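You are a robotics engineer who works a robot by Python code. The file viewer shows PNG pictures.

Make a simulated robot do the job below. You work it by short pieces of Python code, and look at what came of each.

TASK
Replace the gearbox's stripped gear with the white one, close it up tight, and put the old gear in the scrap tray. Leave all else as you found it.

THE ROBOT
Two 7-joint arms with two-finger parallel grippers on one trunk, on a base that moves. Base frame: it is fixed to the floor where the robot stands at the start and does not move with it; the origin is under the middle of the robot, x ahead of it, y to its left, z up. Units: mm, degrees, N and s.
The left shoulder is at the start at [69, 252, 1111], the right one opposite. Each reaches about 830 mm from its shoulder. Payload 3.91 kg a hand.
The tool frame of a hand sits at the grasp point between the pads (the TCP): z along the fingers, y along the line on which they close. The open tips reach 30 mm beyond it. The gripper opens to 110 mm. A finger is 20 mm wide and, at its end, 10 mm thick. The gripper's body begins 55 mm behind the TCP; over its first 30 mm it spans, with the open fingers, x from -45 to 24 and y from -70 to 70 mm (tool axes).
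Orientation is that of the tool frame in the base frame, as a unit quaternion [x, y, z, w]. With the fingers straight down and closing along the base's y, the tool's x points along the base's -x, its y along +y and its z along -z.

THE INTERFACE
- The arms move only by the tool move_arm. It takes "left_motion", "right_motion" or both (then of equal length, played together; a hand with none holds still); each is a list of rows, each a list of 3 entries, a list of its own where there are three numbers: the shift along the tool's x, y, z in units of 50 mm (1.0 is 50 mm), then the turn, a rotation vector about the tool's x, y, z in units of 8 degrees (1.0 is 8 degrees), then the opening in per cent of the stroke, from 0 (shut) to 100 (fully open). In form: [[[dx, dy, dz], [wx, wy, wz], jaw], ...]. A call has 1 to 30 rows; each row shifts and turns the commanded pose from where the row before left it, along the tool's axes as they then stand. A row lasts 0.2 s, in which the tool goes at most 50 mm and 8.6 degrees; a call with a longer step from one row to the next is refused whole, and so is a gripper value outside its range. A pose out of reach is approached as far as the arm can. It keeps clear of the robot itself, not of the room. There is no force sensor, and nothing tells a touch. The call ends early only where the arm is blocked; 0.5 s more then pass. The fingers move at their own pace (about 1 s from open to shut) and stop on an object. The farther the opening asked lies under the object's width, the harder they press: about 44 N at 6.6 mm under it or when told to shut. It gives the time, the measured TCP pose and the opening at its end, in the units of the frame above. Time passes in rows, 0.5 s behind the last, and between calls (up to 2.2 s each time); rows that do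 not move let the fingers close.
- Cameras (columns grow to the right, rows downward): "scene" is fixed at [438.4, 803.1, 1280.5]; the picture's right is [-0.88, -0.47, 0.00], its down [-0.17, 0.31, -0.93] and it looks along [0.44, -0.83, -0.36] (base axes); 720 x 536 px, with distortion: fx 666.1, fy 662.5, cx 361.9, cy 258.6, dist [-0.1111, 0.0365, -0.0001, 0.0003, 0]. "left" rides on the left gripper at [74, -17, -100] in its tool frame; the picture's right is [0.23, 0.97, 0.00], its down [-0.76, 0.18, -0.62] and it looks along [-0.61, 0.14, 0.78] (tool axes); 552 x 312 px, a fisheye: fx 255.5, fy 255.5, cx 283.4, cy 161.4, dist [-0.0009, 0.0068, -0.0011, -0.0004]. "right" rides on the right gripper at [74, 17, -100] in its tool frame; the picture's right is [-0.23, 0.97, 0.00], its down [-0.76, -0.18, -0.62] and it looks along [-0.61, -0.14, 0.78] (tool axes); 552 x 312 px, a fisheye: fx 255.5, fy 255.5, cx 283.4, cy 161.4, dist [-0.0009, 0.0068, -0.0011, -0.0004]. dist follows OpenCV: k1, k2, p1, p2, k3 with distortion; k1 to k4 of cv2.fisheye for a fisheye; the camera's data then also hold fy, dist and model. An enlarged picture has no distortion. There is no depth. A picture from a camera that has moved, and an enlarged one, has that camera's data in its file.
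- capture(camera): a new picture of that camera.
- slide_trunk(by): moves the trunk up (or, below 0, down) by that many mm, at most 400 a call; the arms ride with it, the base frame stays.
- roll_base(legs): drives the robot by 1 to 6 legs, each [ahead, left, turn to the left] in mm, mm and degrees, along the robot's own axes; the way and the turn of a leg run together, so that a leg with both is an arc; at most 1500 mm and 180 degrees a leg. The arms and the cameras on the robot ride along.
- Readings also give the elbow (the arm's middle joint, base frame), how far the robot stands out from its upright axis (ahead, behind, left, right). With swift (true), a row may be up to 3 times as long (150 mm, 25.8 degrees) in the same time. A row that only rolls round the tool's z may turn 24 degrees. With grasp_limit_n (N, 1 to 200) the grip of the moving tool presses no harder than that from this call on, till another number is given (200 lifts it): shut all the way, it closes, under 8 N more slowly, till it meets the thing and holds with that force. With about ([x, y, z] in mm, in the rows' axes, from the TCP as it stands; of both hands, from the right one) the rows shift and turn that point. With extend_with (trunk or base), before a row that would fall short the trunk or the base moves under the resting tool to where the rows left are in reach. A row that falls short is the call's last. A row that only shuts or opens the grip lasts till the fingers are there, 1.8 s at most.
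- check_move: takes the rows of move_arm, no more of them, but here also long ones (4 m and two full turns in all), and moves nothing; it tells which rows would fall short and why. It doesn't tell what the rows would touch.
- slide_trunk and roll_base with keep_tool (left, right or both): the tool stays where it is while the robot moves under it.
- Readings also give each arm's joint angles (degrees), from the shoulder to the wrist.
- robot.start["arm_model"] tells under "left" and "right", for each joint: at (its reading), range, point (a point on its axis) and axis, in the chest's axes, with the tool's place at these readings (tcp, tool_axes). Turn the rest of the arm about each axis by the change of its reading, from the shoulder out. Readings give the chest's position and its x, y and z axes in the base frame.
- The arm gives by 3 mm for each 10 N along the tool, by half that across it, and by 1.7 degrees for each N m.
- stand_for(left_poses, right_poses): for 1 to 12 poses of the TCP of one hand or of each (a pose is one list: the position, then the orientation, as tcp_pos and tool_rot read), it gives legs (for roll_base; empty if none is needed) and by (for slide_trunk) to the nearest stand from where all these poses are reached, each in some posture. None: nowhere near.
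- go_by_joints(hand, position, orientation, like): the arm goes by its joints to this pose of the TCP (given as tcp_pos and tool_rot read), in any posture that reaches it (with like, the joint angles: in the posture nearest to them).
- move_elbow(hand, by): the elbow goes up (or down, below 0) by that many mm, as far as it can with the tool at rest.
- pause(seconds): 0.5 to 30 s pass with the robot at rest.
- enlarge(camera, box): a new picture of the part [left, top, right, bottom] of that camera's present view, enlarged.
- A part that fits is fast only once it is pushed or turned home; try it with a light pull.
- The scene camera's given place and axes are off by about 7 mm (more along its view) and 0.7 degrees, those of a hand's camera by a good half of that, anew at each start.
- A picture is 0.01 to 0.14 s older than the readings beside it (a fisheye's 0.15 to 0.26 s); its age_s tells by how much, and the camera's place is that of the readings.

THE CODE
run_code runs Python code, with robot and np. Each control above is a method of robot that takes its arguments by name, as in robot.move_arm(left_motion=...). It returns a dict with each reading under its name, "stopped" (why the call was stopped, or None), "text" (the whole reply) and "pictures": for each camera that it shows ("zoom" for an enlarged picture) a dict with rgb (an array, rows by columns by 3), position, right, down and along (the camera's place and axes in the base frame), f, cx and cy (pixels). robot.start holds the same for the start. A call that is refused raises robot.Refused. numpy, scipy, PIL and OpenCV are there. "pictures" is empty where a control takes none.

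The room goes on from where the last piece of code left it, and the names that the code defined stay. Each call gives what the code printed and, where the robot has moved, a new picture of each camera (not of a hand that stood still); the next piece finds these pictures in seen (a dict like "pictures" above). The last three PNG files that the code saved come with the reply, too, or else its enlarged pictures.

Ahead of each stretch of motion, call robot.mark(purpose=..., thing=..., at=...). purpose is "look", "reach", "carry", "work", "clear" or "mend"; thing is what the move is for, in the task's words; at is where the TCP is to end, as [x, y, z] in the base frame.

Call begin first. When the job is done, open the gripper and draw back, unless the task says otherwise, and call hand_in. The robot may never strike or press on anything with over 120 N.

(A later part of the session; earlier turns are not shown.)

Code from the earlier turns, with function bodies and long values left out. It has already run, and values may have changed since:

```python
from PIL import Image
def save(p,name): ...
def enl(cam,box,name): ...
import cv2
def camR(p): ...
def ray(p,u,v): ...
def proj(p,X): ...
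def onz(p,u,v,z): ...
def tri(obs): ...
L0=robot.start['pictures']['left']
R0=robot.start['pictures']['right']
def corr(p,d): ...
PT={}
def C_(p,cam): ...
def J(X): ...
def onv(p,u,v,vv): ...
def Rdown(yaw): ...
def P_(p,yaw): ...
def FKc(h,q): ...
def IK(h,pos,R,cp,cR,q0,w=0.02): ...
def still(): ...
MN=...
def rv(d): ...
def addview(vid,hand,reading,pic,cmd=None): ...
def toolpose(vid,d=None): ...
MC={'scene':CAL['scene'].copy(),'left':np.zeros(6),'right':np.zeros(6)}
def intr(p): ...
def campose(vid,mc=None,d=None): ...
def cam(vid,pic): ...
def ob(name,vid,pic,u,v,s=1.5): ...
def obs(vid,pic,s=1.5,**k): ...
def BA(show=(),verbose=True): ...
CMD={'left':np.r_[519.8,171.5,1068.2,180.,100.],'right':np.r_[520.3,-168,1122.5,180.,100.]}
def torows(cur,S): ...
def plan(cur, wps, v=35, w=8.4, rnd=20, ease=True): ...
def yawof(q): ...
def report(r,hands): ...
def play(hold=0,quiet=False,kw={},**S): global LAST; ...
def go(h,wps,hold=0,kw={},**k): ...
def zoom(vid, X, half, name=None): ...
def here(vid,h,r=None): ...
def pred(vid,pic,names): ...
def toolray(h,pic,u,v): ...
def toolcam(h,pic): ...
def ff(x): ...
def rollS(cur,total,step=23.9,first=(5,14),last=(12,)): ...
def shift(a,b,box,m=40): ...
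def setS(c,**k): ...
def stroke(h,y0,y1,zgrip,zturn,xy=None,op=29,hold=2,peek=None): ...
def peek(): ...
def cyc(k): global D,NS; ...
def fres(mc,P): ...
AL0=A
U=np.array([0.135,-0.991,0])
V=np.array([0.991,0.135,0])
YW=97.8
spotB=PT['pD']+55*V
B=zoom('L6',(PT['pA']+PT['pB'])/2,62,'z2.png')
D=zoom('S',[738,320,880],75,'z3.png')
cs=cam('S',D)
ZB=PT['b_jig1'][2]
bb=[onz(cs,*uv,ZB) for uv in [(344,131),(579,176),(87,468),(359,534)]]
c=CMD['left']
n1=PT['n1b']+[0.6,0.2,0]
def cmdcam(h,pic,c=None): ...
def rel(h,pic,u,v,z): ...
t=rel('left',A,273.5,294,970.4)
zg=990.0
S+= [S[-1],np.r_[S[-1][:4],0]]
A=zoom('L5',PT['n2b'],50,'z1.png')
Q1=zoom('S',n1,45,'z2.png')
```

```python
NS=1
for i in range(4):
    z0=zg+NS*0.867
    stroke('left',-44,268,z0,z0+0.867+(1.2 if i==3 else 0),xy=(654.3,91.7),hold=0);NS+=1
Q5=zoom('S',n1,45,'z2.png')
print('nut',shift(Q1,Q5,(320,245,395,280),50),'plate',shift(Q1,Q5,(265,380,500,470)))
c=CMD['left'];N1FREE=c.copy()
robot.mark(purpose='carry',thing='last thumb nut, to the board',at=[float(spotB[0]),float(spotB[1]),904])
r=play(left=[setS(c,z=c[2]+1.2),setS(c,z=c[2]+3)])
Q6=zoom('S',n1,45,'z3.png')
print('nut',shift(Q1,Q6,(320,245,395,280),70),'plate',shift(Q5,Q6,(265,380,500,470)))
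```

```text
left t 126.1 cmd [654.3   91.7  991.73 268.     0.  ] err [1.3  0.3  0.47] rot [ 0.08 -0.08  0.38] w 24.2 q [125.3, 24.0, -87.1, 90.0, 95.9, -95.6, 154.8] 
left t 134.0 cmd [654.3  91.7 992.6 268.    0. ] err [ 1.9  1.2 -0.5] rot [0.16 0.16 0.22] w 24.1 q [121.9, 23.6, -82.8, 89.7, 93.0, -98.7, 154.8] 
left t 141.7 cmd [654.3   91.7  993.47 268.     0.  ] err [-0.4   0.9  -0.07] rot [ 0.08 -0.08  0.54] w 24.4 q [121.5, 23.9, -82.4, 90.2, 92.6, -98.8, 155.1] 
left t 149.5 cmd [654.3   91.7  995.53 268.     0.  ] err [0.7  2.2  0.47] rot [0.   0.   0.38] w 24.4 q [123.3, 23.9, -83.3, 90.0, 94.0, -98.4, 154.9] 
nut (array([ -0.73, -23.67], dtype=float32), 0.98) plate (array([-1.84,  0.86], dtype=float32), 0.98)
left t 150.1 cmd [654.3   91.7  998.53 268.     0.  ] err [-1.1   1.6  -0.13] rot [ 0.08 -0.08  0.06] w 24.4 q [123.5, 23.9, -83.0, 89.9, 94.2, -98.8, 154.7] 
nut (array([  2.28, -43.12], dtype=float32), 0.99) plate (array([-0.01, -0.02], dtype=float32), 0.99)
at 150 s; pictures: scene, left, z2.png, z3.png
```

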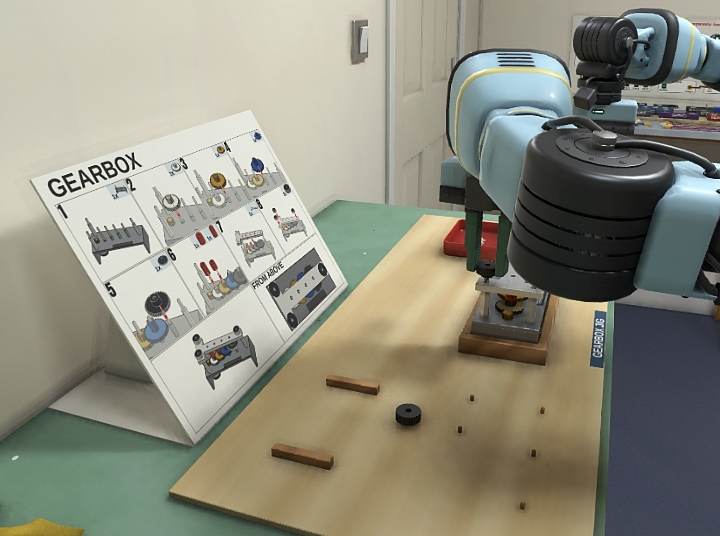

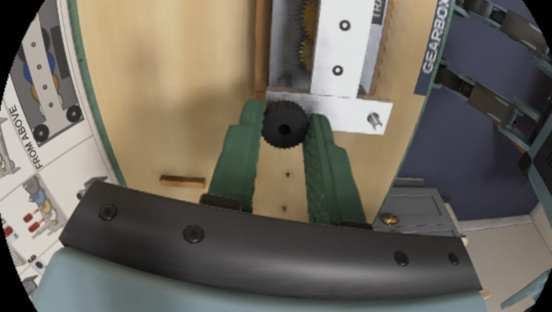

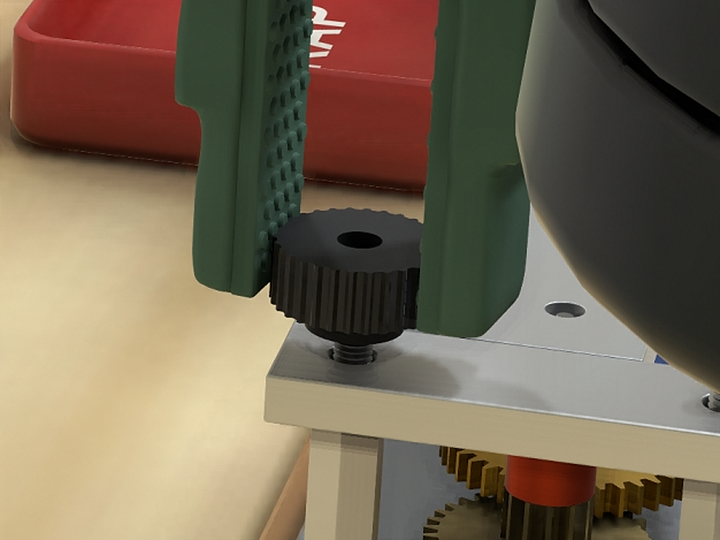

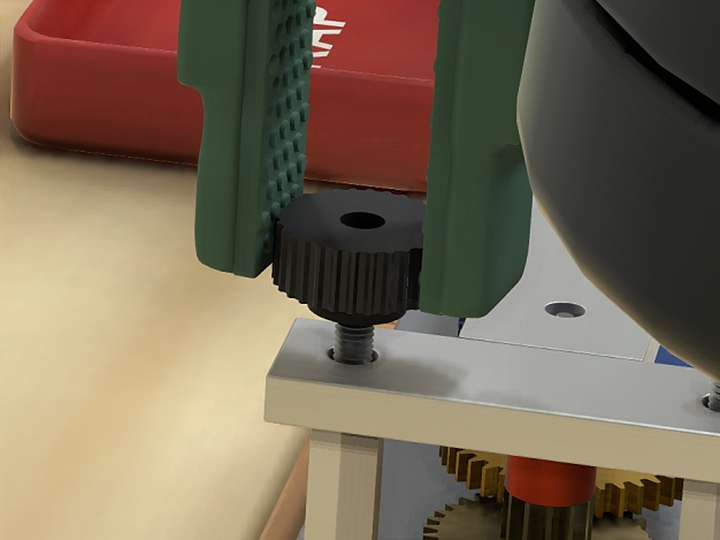

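```python
c=CMD['left']
r=go('left',[[c[0],c[1],1022,268,0,12,10],[spotB[0],spotB[1]+10,1000,120,0,40,45],[spotB[0],spotB[1],912,YW,0,22,4],[spotB[0],spotB[1],ZB+33.4,YW,0,5]])
NUT1PARK=CMD['left'].copy();c=CMD['left']
Q=zoom('S',np.r_[spotB[:2],885],45,'z2.png')
robot.mark(purpose='clear',thing='thumb nut on the board',at=[float(c[0]),float(c[1]),950])
play(left=[setS(c,jaw=36)],quiet=True)
gp=PT['h2b']+6*U
robot.mark(purpose='reach',thing='top plate of the gearbox',at=[float(gp[0]),float(gp[1]),976])
r=go('left',[[c[0],c[1],945,YW,36,18,15],[c[0]-5,c[1]-15,1030,YW,42,40,35],[gp[0],gp[1],1030,YW,42,40,15],[gp[0],gp[1],1008,YW,42,15]],hold=2)
here('L8','left')
A=zoom('L8',gp,75,'z1.png');pred('L8',A,['h1b','h2b','h3b','h4','n1b','n2b'])
Sc=zoom('S',PT['h1b'],55,'z3.png')
```

```text
left t 155.4 cmd [678.05 223.1  904.02  97.8    0.  ] err [-1.45  0.4   0.28] rot [-0.01  0.16  0.23] w 24.4 q [111.3, 40.2, -83.2, 91.9, 84.6, -92.3, -30.8] 
left t 158.7 cmd [ 634.52   28.99 1008.     97.8    42.  ] err [ 1.68 -0.69  1.5 ] rot [-0.01  0.16  0.39] w 46.3 q [125.8, 15.1, -84.9, 87.1, 96.6, -97.2, -9.1] 
{'h1b': (321.0, 134.3), 'h2b': (283.1, 275.5), 'h3b': (250.0, 398.5), 'h4': (222.8, 507.1), 'n1b': (572.9, 8.5), 'n2b': (179.5, -111.4)}
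at 159 s; pictures: scene, left, z2.png, z1.png, z3.png
```

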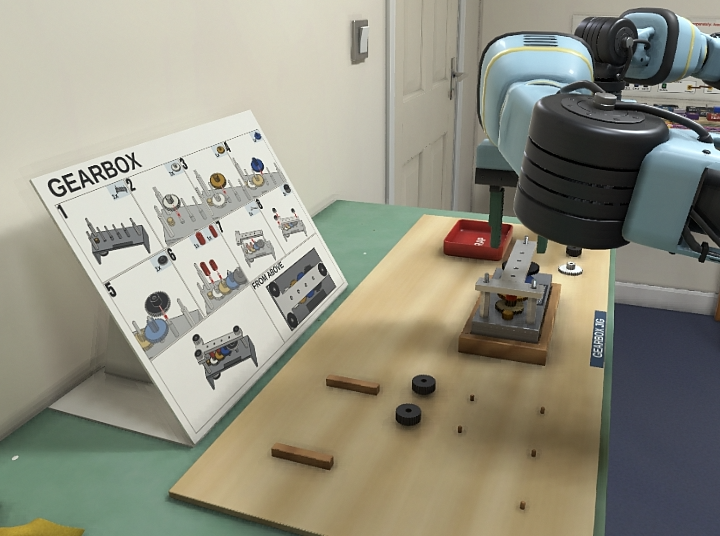

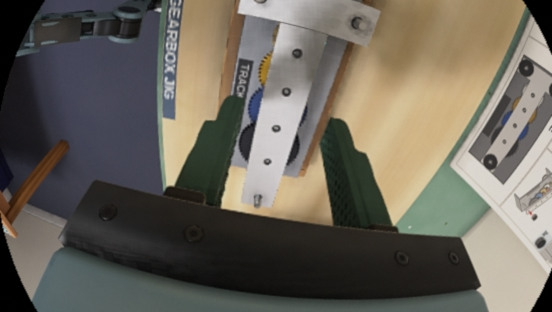

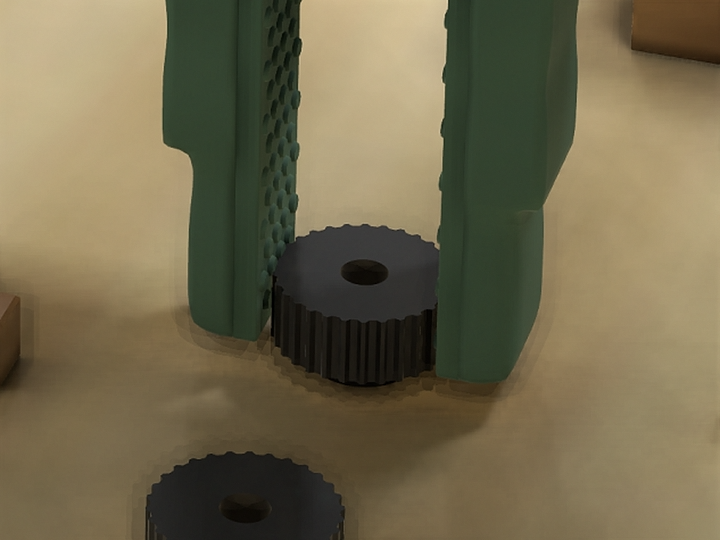

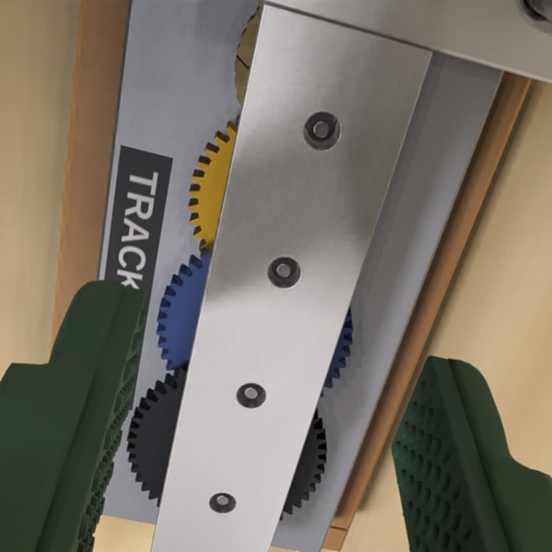

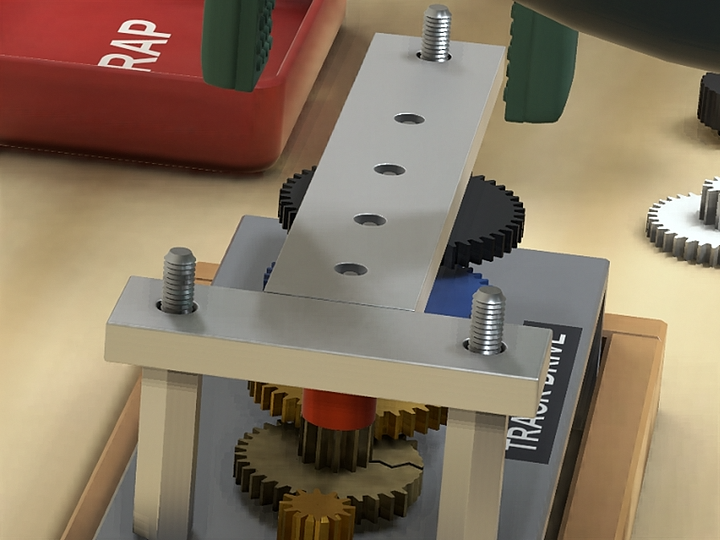

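```python
obs('L8',A,h1c=(322,131),h2c=(284,272),h3c=(251,395.5),h4c=(222,502.5))
obs('S',Sc,h1c=(351,269),h2c=(369.5,219),h3c=(389.5,169.5),h4c=(409,119),s1c=(180.5,251),s2c=(489,290),s3c=(438,7.5))
BA(show=['h1c','h2c','h3c','h4c','L8'])
H=np.array([rel('left',A,*uv,956.5) for uv in [(322,131),(284,272),(251,395.5),(222,502.5)]]);print(H)
d=H[0]-H[3];print(np.degrees(np.arctan2(d[1],d[0])))
for a,b in [((264,2),(153,540)),((432,52),(271,548))]:
    p,q=rel('left',A,*a,956.5),rel('left',A,*b,956.5);d=p-q;print(p,q,np.degrees(np.arctan2(d[1],d[0])))
d=PT['h1c']-PT['h4c'];print(np.degrees(np.arctan2(d[1],d[0])))
cs=cam('S',Sc)
for uv in [(180.5,251),(489,290),(438,7.5)]: print(onz(cs,*uv,967),onz(cs,*uv,968))
for uv in [(177,307),(485,346),(434,56)]: print(onz(cs,*uv,956.5))
```

```text
scene [-0.52  6.05  1.84 -0.65 -0.53  0.33] [1.22 1.1  1.73 0.07 0.08 0.1 ]
left [-4.44 -0.4   5.41  0.09 -0.54 -0.7 ] [0.32 0.29 0.4  0.09 0.1  0.09]
right [-0.63 -3.05  1.12 -0.33  0.   -0.27] [0.32 0.27 0.19 0.07 0.09 0.08]
h1c [630.52  60.98 956.53] [0.33 0.51 0.45]
h2c [634.2   35.43 956.59] [0.34 0.56 0.46]
h3c [638.1    7.79 956.54] [0.35 0.64 0.46]
h4c [642.28 -21.65 956.55] [0.38 0.75 0.47]
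L8 [ 635.94   27.87 1009.44] d [ 0.5  -0.15  0.16 -0.   -0.01  0.01] cmd [ 634.52   28.99 1008.     97.8    42.  ]
rms 0.82 worst [('b_jig1', 'R1', 2.1), ('gb2', 'R1', 2.2), ('gb3', 'L1', 2.1), ('gb1', 'R0', 2.1), ('b_lab1', 'R0', 1.5)]
[[629.16  62.47 956.5 ]
 [632.58  37.15 956.5 ]
 [636.33   9.74 956.5 ]
 [640.24 -19.43 956.5 ]]
97.70212028361847
[613.39  76.26 956.5 ] [628.82 -36.37 956.5 ] 97.80156208073504
[640.58  79.71 956.5 ] [655.8  -28.33 956.5 ] 98.01786257887242
98.10501363180418
[654.52  91.39 967.  ] [653.82  93.71 968.  ]
[599.3   83.69 967.  ] [598.78  86.03 968.  ]
[648.34 -62.77 967.  ] [647.66 -59.95 968.  ]
[653.97  93.12 956.5 ]
[598.81  84.86 956.5 ]
[647.95 -61.33 956.5 ]
at 159 s; pictures: none, as the robot has not moved
```

```python
S=plan(CMD['left'],[[633.4,30.5,975.5,YW,36]],v=13)
S+= [S[-1],np.r_[S[-1][:4],0]]
r=play(left=S,hold=1)
PLATEPICK=CMD['left'].copy()
here('L9','left')
PA0=zoom('L9',PT['h2c'],75,'z1.png');pred('L9',PA0,['h1c','h2c','h3c','h4c'])
Sd=zoom('S',PT['h1b'],55,'z2.png')
print(shift(Sc,Sd,(100,240,220,370)),shift(Sc,Sd,(440,280,560,420)),shift(Sc,Sd,(130,400,210,530)))
```

```text
left t 160.5 cmd [633.4  30.5 975.5  97.8   0. ] err [0.6 0.4 0.8] rot [-0.09  0.08  0.39] w 27.6 q [122.7, 16.1, -86.3, 89.2, 93.7, -94.7, -8.5] 
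{'h1c': (318.9, 133.5), 'h2c': (271.9, 294.4), 'h3c': (231.9, 429.4), 'h4c': (198.4, 542.8)}
(array([0.78, 0.06], dtype=float32), 0.95) (array([0.8 , 0.12], dtype=float32), 0.86) (array([ 0.8, -3.4], dtype=float32), 0.99)
at 161 s; pictures: scene, left, z1.png, z2.png
```

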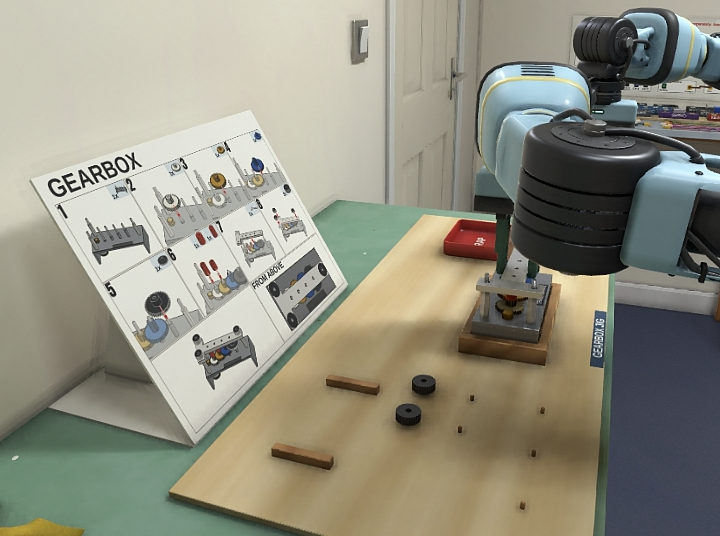

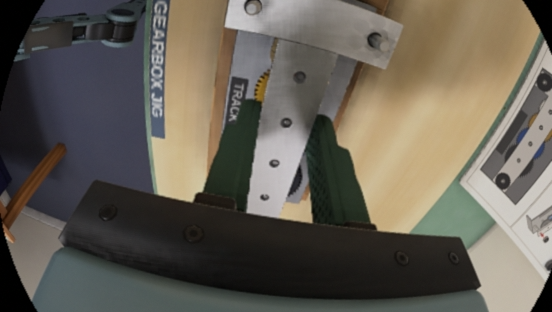

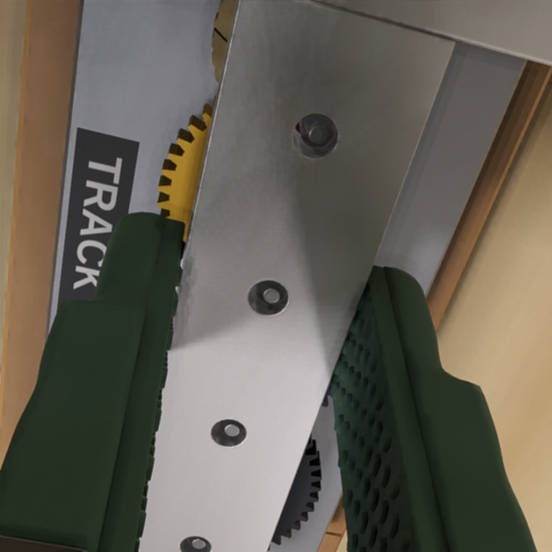

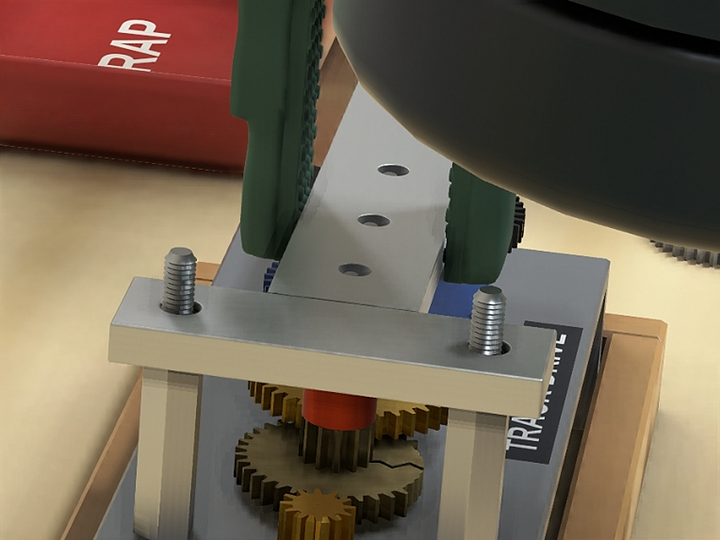

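```python
barmid=np.array([739.9,319.9,0]);pl=barmid-8.5*U
robot.mark(purpose='carry',thing='top plate, to the two rest bars',at=[float(pl[0]),float(pl[1]),908])
c=CMD['left'];x,y=c[:2]+0.6*V[:2]
r=go('left',[[x,y,977,YW,0,2,0.5],[x,y,1002,YW,0,5]],hold=1)
PLATEHOV=CMD['left'].copy()
PA1=zoom('L9',PT['h2c'],75,'z1.png');print(shift(PA0,PA1,(240,270,300,330)),shift(PA0,PA1,(285,105,345,165)))
PB1=enl('left',[215,0,415,120],'z3.png')
Se=zoom('S',PT['h1b'],55,'z2.png')
```

```text
left t 162.2 cmd [ 633.99   30.58 1002.     97.8     0.  ] err [ 0.61 -0.08  1.2 ] rot [-0.01  0.16  0.39] w 27.6 q [124.7, 15.7, -84.4, 88.2, 95.6, -97.3, -8.8] 
(array([-0.22, -0.11], dtype=float32), 0.91) (array([-12.62, -40.  ]), 0.53)
at 162 s; pictures: scene, left, z1.png, z3.png, z2.png
```

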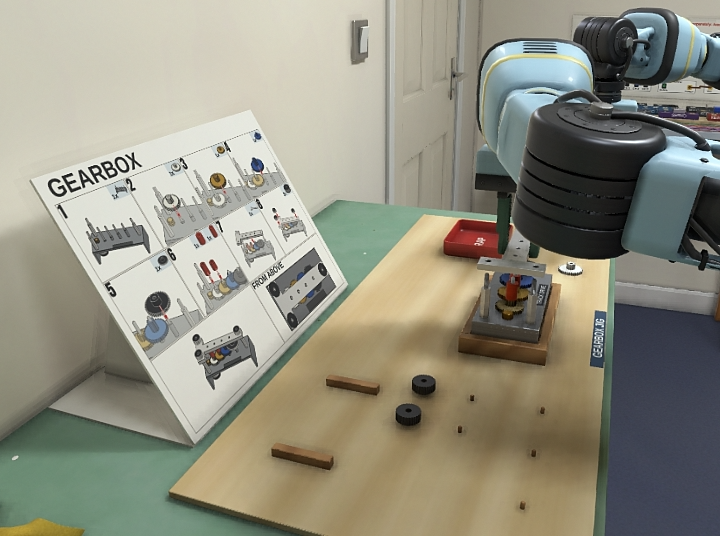

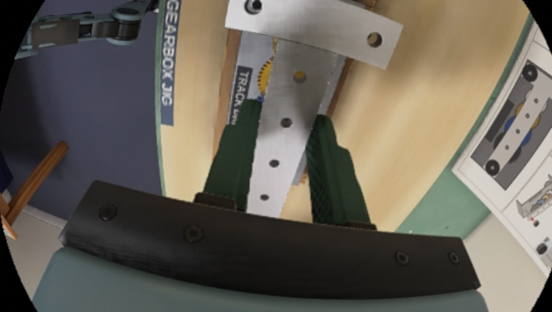

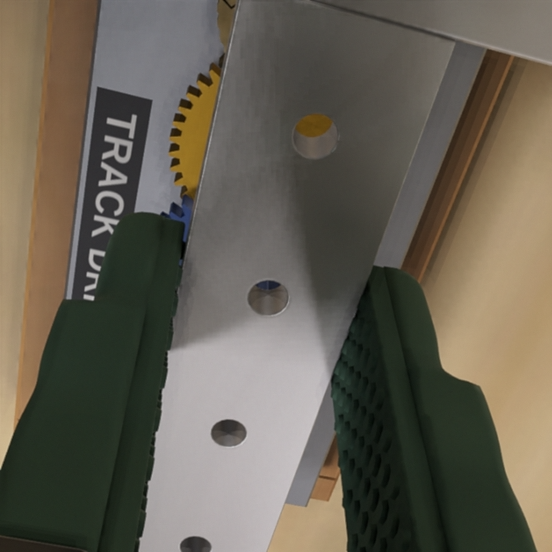

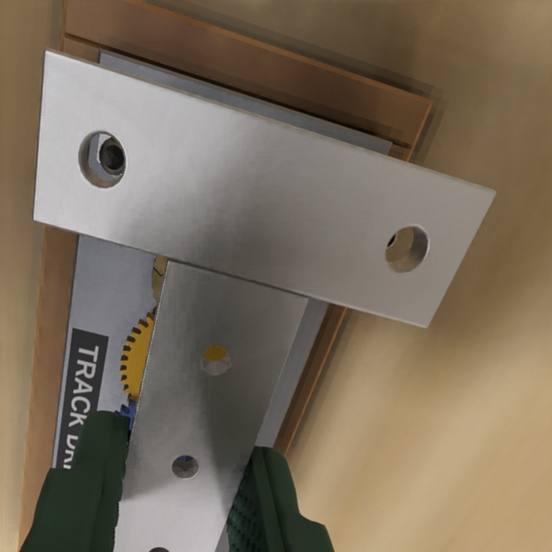

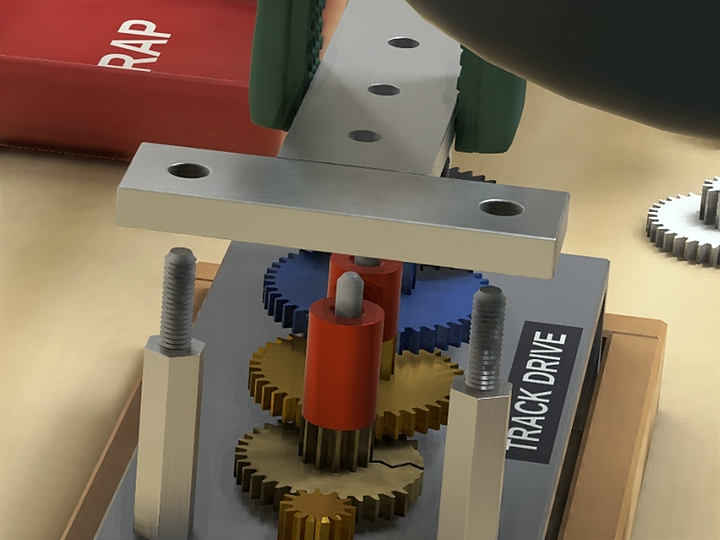

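```python
c=CMD['left']
r=go('left',[[c[0],c[1],1022,YW,0,12,14],[pl[0],pl[1],1012,YW,0,36,50],[pl[0],pl[1],918,YW,0,22,4],[pl[0],pl[1],907.2,YW,0,5]],hold=1)
PLATEPARK=CMD['left'].copy()
PA2=zoom('L9',PT['h2c'],75,'z1.png');print(shift(PA1,PA2,(240,270,300,330)))
Q=zoom('S',[738,330,885],85,'z2.png')
S4=zoom('S',[632,40,935],50,'z3.png')
```

```text
left t 166.2 cmd [738.75 328.32 907.2   97.8    0.  ] err [0.55 0.68 0.8 ] rot [-0.09  0.08  0.39] w 27.6 q [115.5, 42.5, -87.4, 72.0, 87.7, -89.7, -52.5] 
(array([-0.4 , -0.15], dtype=float32), 0.89)
at 166 s; pictures: scene, left, z1.png, z2.png, z3.png
```

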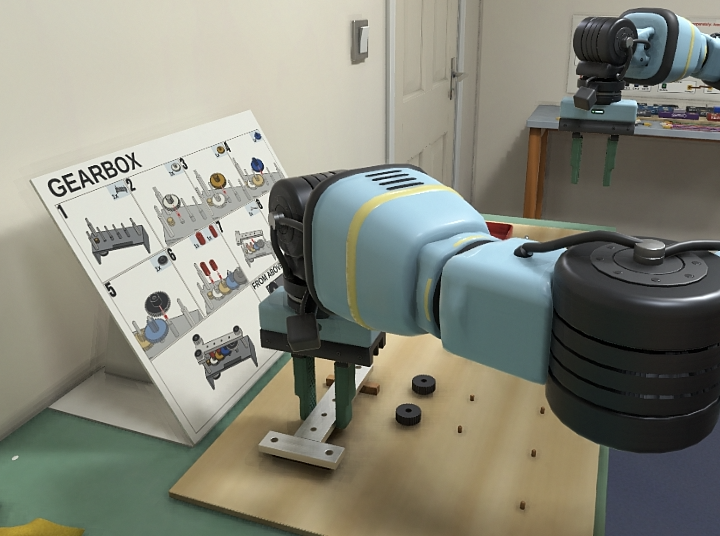

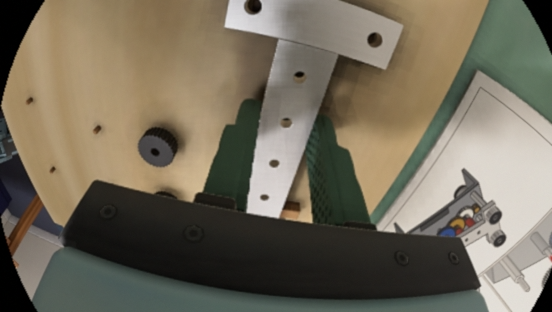

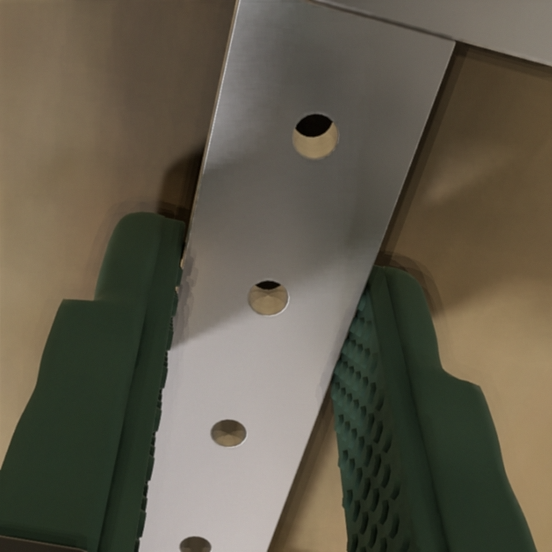

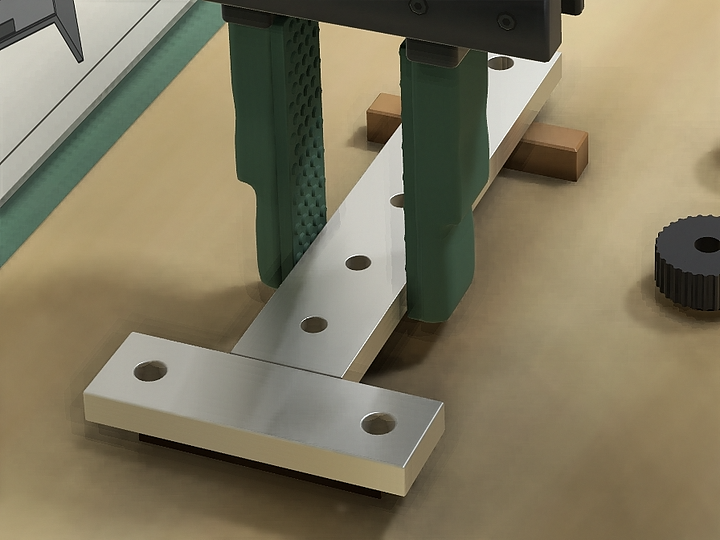

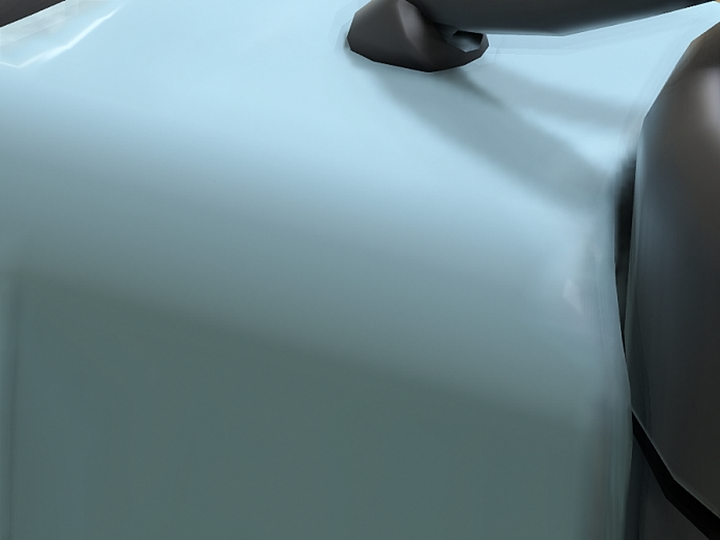

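```python
def zat(c,u,v,xy):
    o,d=ray(c,u,v);t=((np.array(xy)-o[:2])@d[:2])/(d[:2]@d[:2]);X=o+t*d
    return round(float(X[2]),2),np.round(X[:2]-xy,2).tolist()
cq=cam('S',Q)
print('plate',zat(cq,358,262,PLATEPARK[:2]-4.9*U[:2]+[0.5,0.3]),zat(cq,314,324,PLATEPARK[:2]-30.7*U[:2]+[0.5,0.3]))
ce=cam('S',Se);h1,h2,h3,h4=[PT['h%dc'%i] for i in(1,2,3,4)]
print('sp1 top',zat(ce,346,311,h1[:2]),'tip',zat(ce,350,274,h1[:2]))
dv=ray(ce,346,311)[1][:2];dv=dv/np.linalg.norm(dv)
print('sp1 bottom',zat(ce,338,430,h1[:2]-6.7*dv),'pinion bottom',zat(ce,335,473,h1[:2]-7.5*dv),'sp2 top',zat(ce,366,262,h2[:2]))
print('px/mm',np.linalg.norm(proj(ce,h1+[0,0,-15]+np.r_[dv[1],-dv[0],0])-proj(ce,h1+[0,0,-15])))
c=CMD['left']
robot.mark(purpose='clear',thing='top plate on the rest bars',at=[float(c[0]),float(c[1]),950])
play(left=[setS(c,jaw=38)],quiet=True)
robot.mark(purpose='reach',thing='first red spacer',at=[float(h1[0]),float(h1[1]),965])
r=go('left',[[c[0],c[1],945,YW,38,18,15],[c[0]-30,c[1]-80,1028,YW,30,42,45],[h1[0]-0.5,h1[1],1028,YW,24,40,14],[h1[0]-0.5,h1[1],1004,YW,24,15]],hold=2)
here('L10','left')
A=zoom('L10',h2+[0,0,-15],75,'z1.png');pred('L10',A,['h1c','h2c','h3c','h4c'])
B=zoom('L10',h1+[0,0,-15],46,'z2.png');pred('L10',B,['h1c','h2c'])
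Sf=zoom('S',[632,40,935],50,'z3.png')
```

```text
plate (888.01, [-0.89, -0.56]) (887.84, [-0.95, -0.63])
sp1 top (947.84, [0.25, 0.06]) tip (955.49, [0.07, 0.02])
sp1 bottom (926.03, [-0.04, -0.01]) pinion bottom (917.36, [-0.13, -0.03]) sp2 top (947.63, [0.05, 0.01])
px/mm 5.3912114105728275
left t 169.7 cmd [ 630.02   60.98 1004.     97.8    24.  ] err [0.48 1.82 2.1 ] rot [-0.09  0.08  0.39] w 27.8 q [124.4, 20.9, -83.9, 92.7, 95.8, -97.7, -9.3] 
{'h1c': (309.0, 216.5), 'h2c': (278.2, 329.7), 'h3c': (250.3, 430.6), 'h4c': (225.8, 519.9)}
{'h1c': (272.7, 352.6), 'h2c': (222.6, 537.0)}
at 170 s; pictures: scene, left, z1.png, z2.png, z3.png
```

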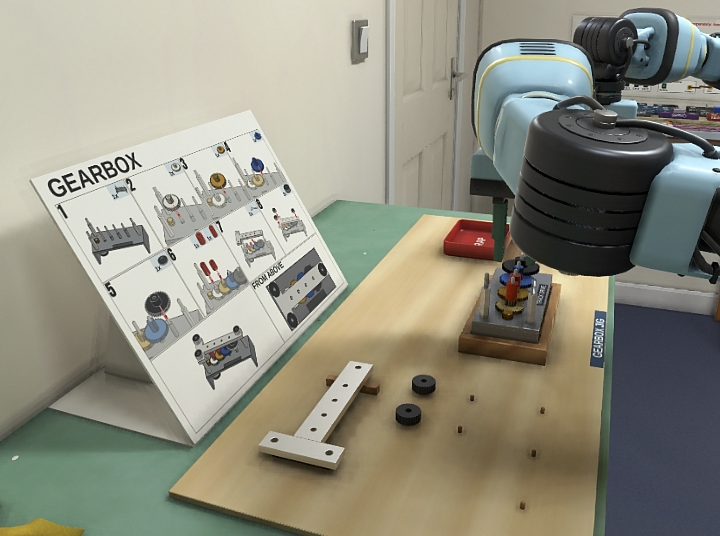

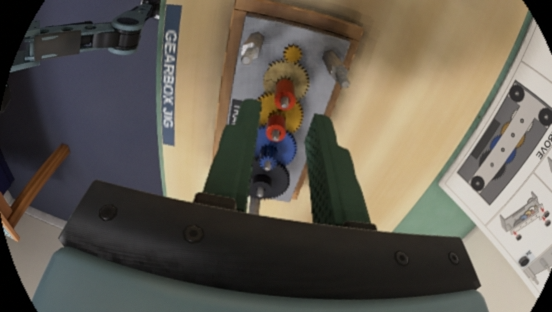

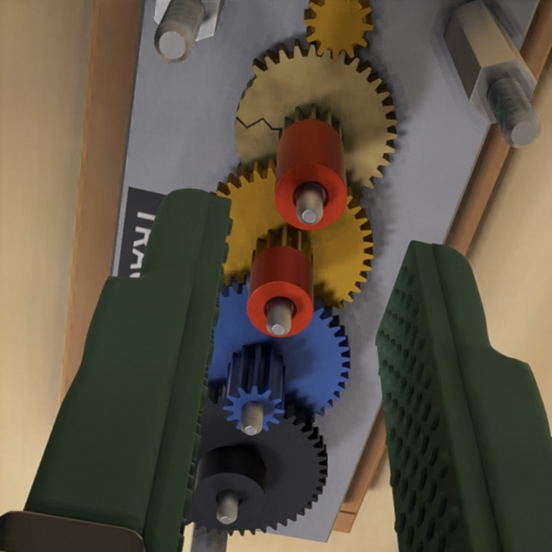

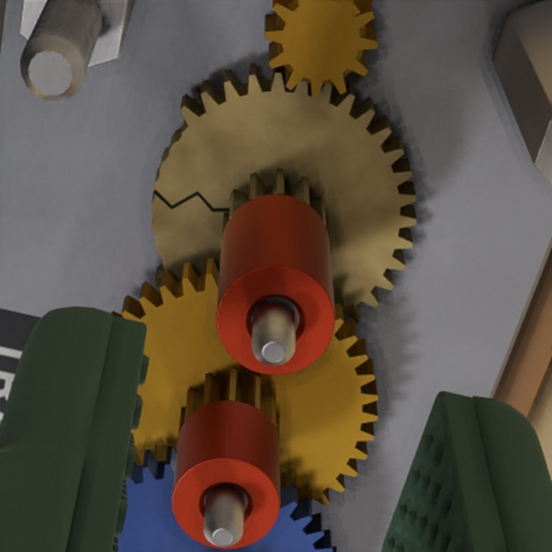

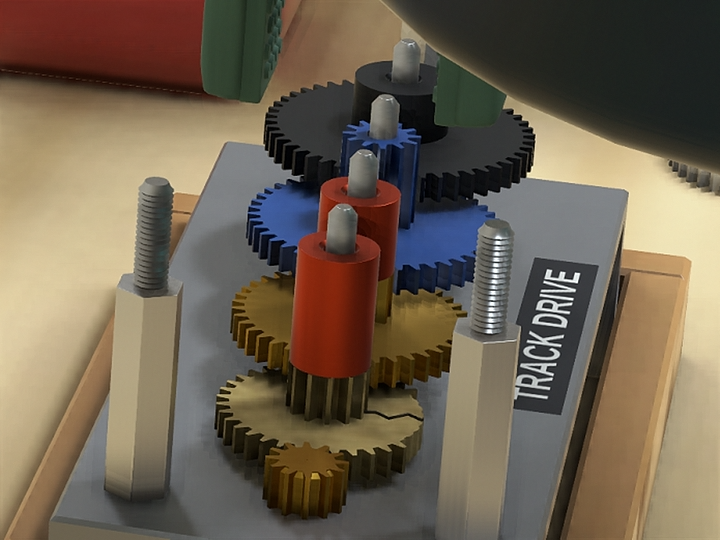

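```python
obs('L10',A,t1=(309,215),t2=(278,329),t3=(250.5,430),t4=(225,519.5),s2d=(172,45),s1d=(523,133))
obs('L10',B,t1=(272.5,351),t2=(222,536.5))
obs('S',Sf,t1=(342,207),t2=(364.5,152.5),t3=(385.5,97.5),t4=(407,42),s1d=(156,181),s2d=(496,224))
BA(show=['t1','t2','t3','t4','s1d','s2d','L10'])
T=[PT['t%d'%i].copy() for i in(1,2,3,4)]
print([np.linalg.norm(T[i+1]-T[i]) for i in range(3)])
def draw(c,circles,name,lines=()):
    im=np.ascontiguousarray(np.asarray(c['rgb']).astype(np.uint8)).copy()
    for x,y,z,r_ in circles:
        a=np.linspace(0,2*np.pi,60);P=proj(c,np.c_[x+r_*np.cos(a),y+r_*np.sin(a),np.full(60,z)])
        for p in P: cv2.circle(im,(int(p[0]*16),int(p[1]*16)),12,(0,255,0),-1,cv2.LINE_AA,4)
    Image.fromarray(im).save(name)
cir=[(*T[0][:2],917.4,20.0),(*T[0][:2],947.7,7),(*T[1][:2],924.4,21),(*T[1][:2],947.7,7),(*T[2][:2],931.4,22),(*T[2][:2],947.7,7),(*T[3][:2],938.4,24),(*T[3][:2],947.7,9)]
draw(cam('S',Sf),cir,'z1.png');draw(cam('L10',A),cir,'z2.png')
print([rel('left',B,272.5,351,955.5),rel('left',B,222,536.5,955.5)])
GEAR0=B
```

```text
scene [-0.5   5.93  1.67 -0.66 -0.53  0.34] [1.18 1.09 1.7  0.07 0.08 0.1 ]
left [-4.44 -0.39  5.44  0.09 -0.54 -0.7 ] [0.32 0.29 0.39 0.09 0.1  0.09]
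right [-0.63 -3.05  1.12 -0.33  0.   -0.27] [0.32 0.27 0.19 0.07 0.09 0.08]
t1 [630.61  60.73 955.28] [0.35 0.85 0.66]
t2 [634.29  34.8  955.26] [0.38 1.01 0.72]
t3 [638.3    6.96 955.12] [0.46 1.36 0.82]
t4 [642.53 -22.99 954.93] [0.54 1.75 0.94]
s1d [654.28  92.52 967.56] [0.41 0.75 0.62]
s2d [598.9   84.45 967.4 ] [0.31 0.77 0.61]
L10 [ 630.28   61.71 1005.79] d [-0.03  0.04 -0.18 -0.    0.    0.  ] cmd [ 630.02   60.98 1004.     97.8    24.  ]
rms 0.79 worst [('b_jig1', 'R1', 2.1), ('gb2', 'R1', 2.2), ('gb3', 'L1', 2.1), ('gb1', 'R0', 2.1), ('b_lab1', 'R0', 1.5)]
[np.float64(26.18907044406011), np.float64(28.12754121873905), np.float64(30.251100160613948)]
[array([629.97,  61.02, 955.5 ]), array([633.47,  35.5 , 955.5 ])]
at 170 s; pictures: z1.png, z2.png
```

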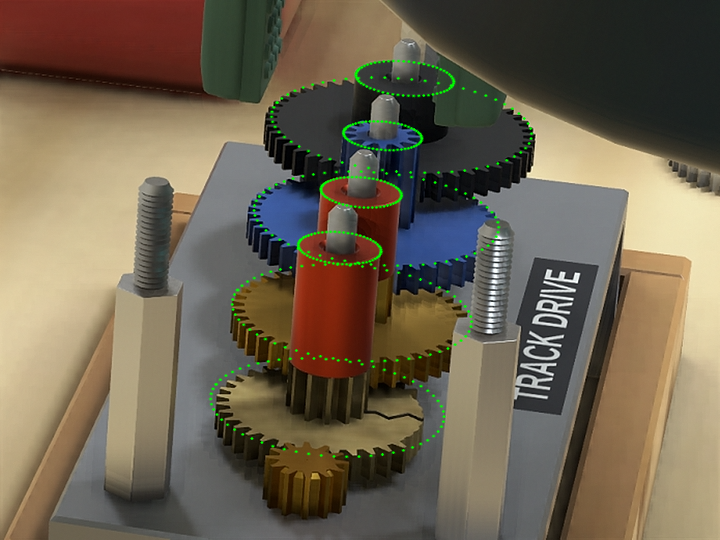

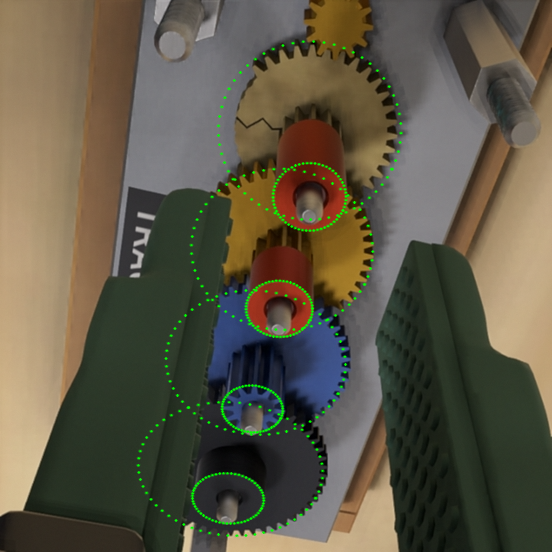

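```python
T=[np.array([630.55,60.9,955.3])]
dirn=np.array([0.1415,-0.990,0])
for dd in (26,54,84): T.append(T[0]+dd*dirn)
print(np.array(T))
def grab(h,xy,z,jaw,yaw=None,v=13,hold=1):
    yaw=CMD[h][3] if yaw is None else yaw
    S=plan(CMD[h],[[xy[0],xy[1],z,yaw,jaw]],v=v)
    S+=[S[-1],np.r_[S[-1][:4],0]]
    return play(hold=hold,**{h:S})
def tz(h,X,half,name=None):
    # enlarge about a point given in the tool frame
    u,v=proj(toolcam(h,{'left':L0,'right':R0}[h]),X)
    p=robot.enlarge(camera=h,box=[int(round(u-half)),int(round(v-half)),int(round(u+half)),int(round(v+half))])['pictures']['zoom']
    if name: save(p,name)
    return p
def intool(h,pic,u,v,z):
    o,d=toolray(h,pic,u,v);return o+d*(z-o[2])/d[2]
grab('left',(630.2,60.3),964,22)
SP1PICK=CMD['left'].copy()
A=tz('left',[0,0,25],46,'z1.png');print(proj(toolcam('left',A),[[0,0,17.3],[0,0,9.7]]))
Sg=zoom('S',[632,40,935],50,'z2.png')
```

```text
[[630.55  60.9  955.3 ]
 [634.23  35.16 955.3 ]
 [638.19   7.44 955.3 ]
 [642.44 -22.26 955.3 ]]
left t 171.7 cmd [630.2  60.3 964.   97.8   0. ] err [ 0.3  1.1 -0.1] rot [-0.08 -0.09  0.39] w 12.8 q [120.4, 21.3, -85.8, 94.0, 92.0, -94.7, -9.0] 
[[273.5  332.83]
 [273.53 380.68]]
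at 172 s; pictures: scene, left, z1.png, z2.png
```

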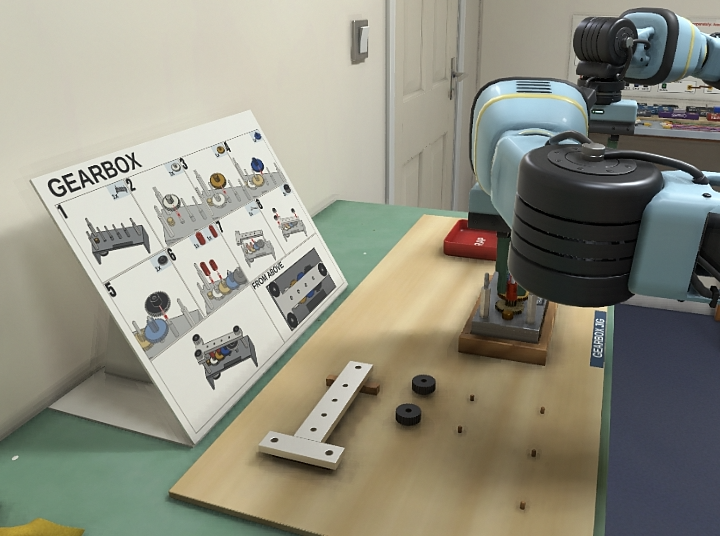

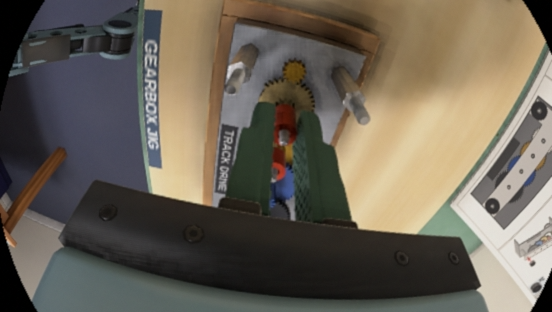

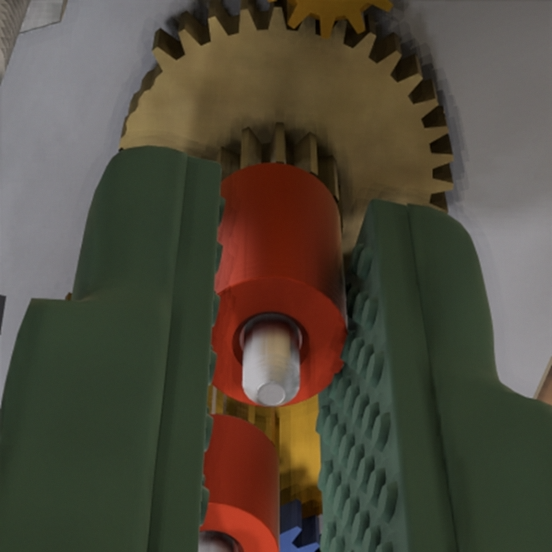

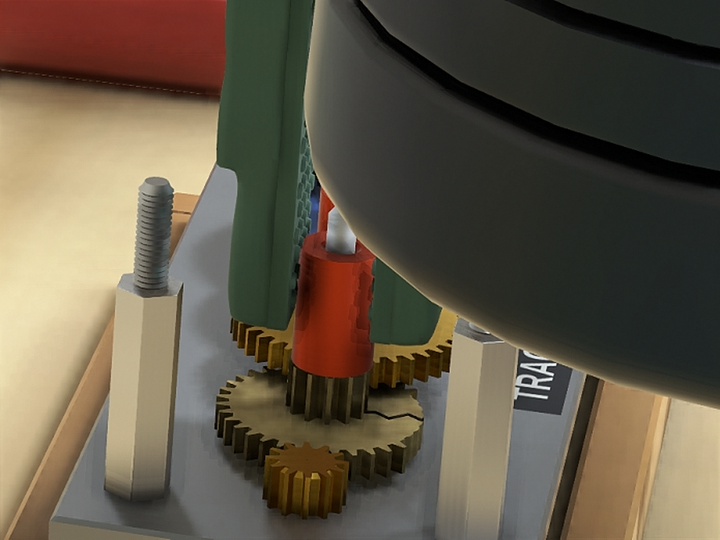

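```python
pD,pE,pA,pB=[PT[n] for n in('pD','pE','pA','pB')]
robot.mark(purpose='carry',thing='first red spacer, to its peg',at=[float(pD[0]),float(pD[1]),908])
def carry(h,xy,zhov,zup=1026,yaw=None,hold=2,jaw=0,v0=11):
    c=CMD[h];yaw=c[3] if yaw is None else yaw
    return go(h,[[c[0],c[1],zup,c[3],jaw,v0,12],[xy[0],xy[1],zup-6 if zhov<960 else zup,yaw,jaw,40,40 if zhov<960 else 12],[xy[0],xy[1],zhov,yaw,jaw,22]],hold=hold)
carry('left',pD[:2]+[0.3,0.3],930)
here('L11','left')
A=tz('left',[0,0,35],46,'z1.png');pred('L11',A,['pD'])
B=zoom('L11',pE,46,'z2.png');pred('L11',B,['pE'])
Q=zoom('S',pD+[0,0,15],40,'z3.png');pred('S',Q,['pD'])
```

```text
left t 175.1 cmd [623.96 215.98 930.    97.8    0.  ] err [-0.06  1.72 -0.8 ] rot [-0.08 -0.09  0.39] w 12.8 q [114.7, 45.6, -84.9, 105.6, 88.3, -93.0, -22.0] 
{'pD': (266.1, 200.8)}
{'pE': (268.6, 110.4)}
{'pD': (350.1, 373.1)}
at 175 s; pictures: scene, left, z1.png, z2.png, z3.png
```

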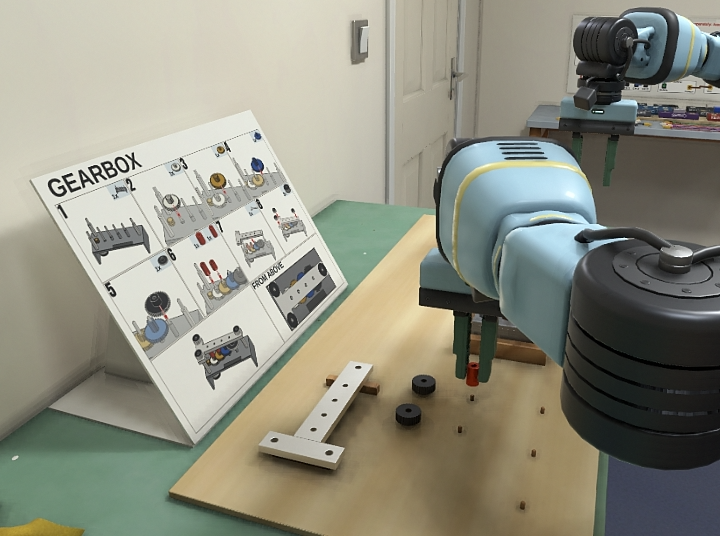

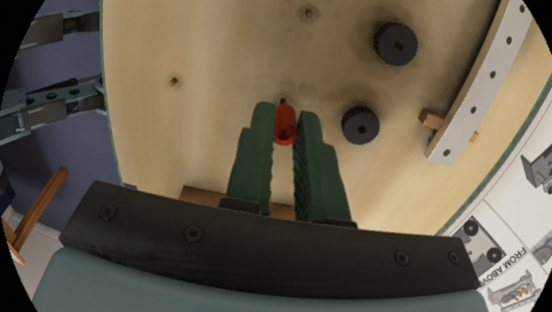

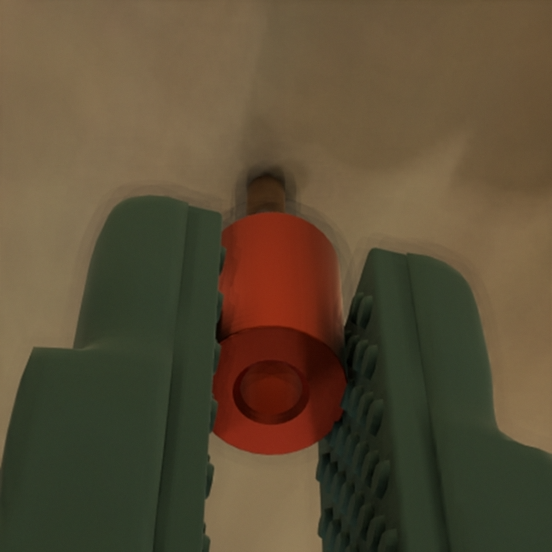

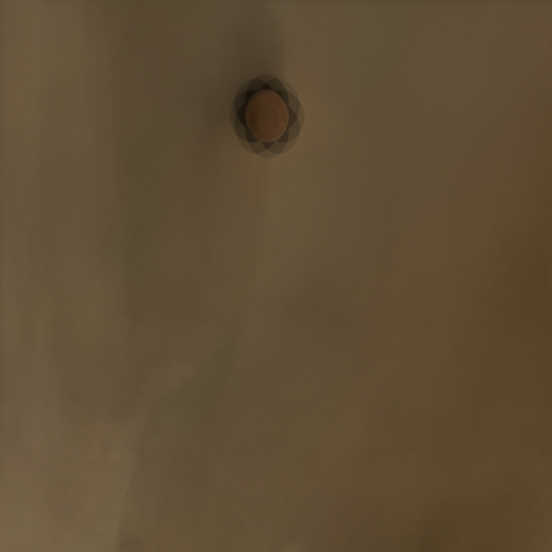

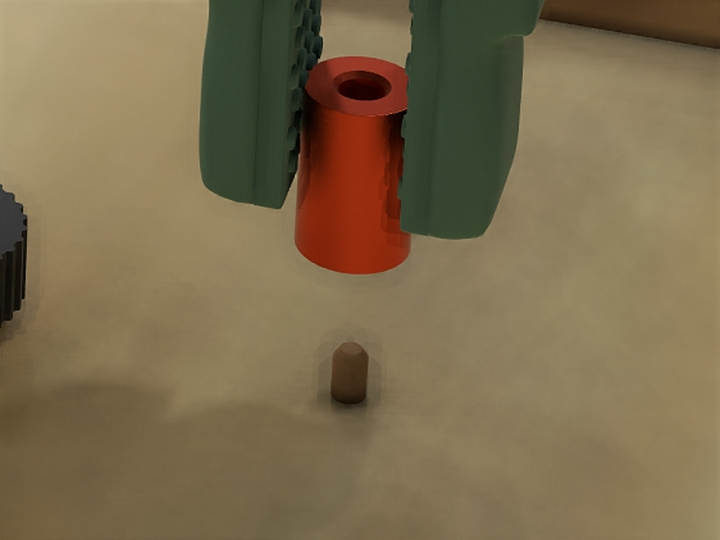

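```python
obs('L11',B,pE=(266,116))
obs('L11',A,pD=(265.5,206,4))
obs('L11',A,sp1=(272,391));obs('S',Q,sp1=(362,85))
BA(show=['sp1','pD','pE','L11'])
print('top',zat(cam('S',Q),362,85,PT['pD'][:2]))
```

```text
scene [-0.48  5.86  1.9  -0.66 -0.53  0.34] [1.13 1.07 1.66 0.07 0.08 0.1 ]
left [-4.43 -0.39  5.43  0.09 -0.54 -0.69] [0.31 0.28 0.39 0.08 0.1  0.09]
right [-0.62 -3.04  1.12 -0.32  0.   -0.27] [0.32 0.27 0.19 0.07 0.09 0.08]
sp1 [623.62 217.99 915.13] [0.39 0.74 0.75]
pD [623.68 215.57 873.52] [0.33 0.35 0.48]
pE [615.32 274.99 873.51] [0.35 0.37 0.49]
L11 [623.89 217.72 930.16] d [-0.01  0.38 -0.06  0.01 -0.   -0.01] cmd [623.96 215.98 930.    97.8    0.  ]
rms 0.79 worst [('b_jig1', 'R1', 2.1), ('gb2', 'R1', 2.2), ('gb3', 'L1', 2.1), ('gb1', 'R0', 2.1), ('b_lab1', 'R0', 1.5)]
top (913.76, [0.63, 0.2])
at 175 s; pictures: none, as the robot has not moved
```

```python
def lower(h,xy,z,zslow=12,v=4.5,hold=1,yaw=None):
    c=CMD[h];yaw=c[3] if yaw is None else yaw
    zm=min(c[2]-2,z+zslow)
    return go(h,[[xy[0],xy[1],zm,yaw,c[4],9,1],[xy[0],xy[1],z,yaw,c[4],v]],hold=hold)
lower('left',(623.9,214.2),908.0)
SP1PARK=CMD['left'].copy()
A2=tz('left',[0,0,35],46,'z1.png');print(shift(A,A2,(225,340,320,440)))
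Q2=zoom('S',pD+[0,0,15],40,'z3.png');pred('S',Q2,['pD'])
```

```text
left t 176.4 cmd [623.9 214.2 908.   97.8   0. ] err [-0.9  2.1  1.5] rot [-0.09  0.08  0.39] w 12.8 q [115.0, 45.4, -87.8, 105.7, 87.5, -90.2, -21.6] 
(array([-0.21, -0.34], dtype=float32), 0.79)
{'pD': (350.0, 372.9)}
at 176 s; pictures: scene, left, z1.png, z3.png
```

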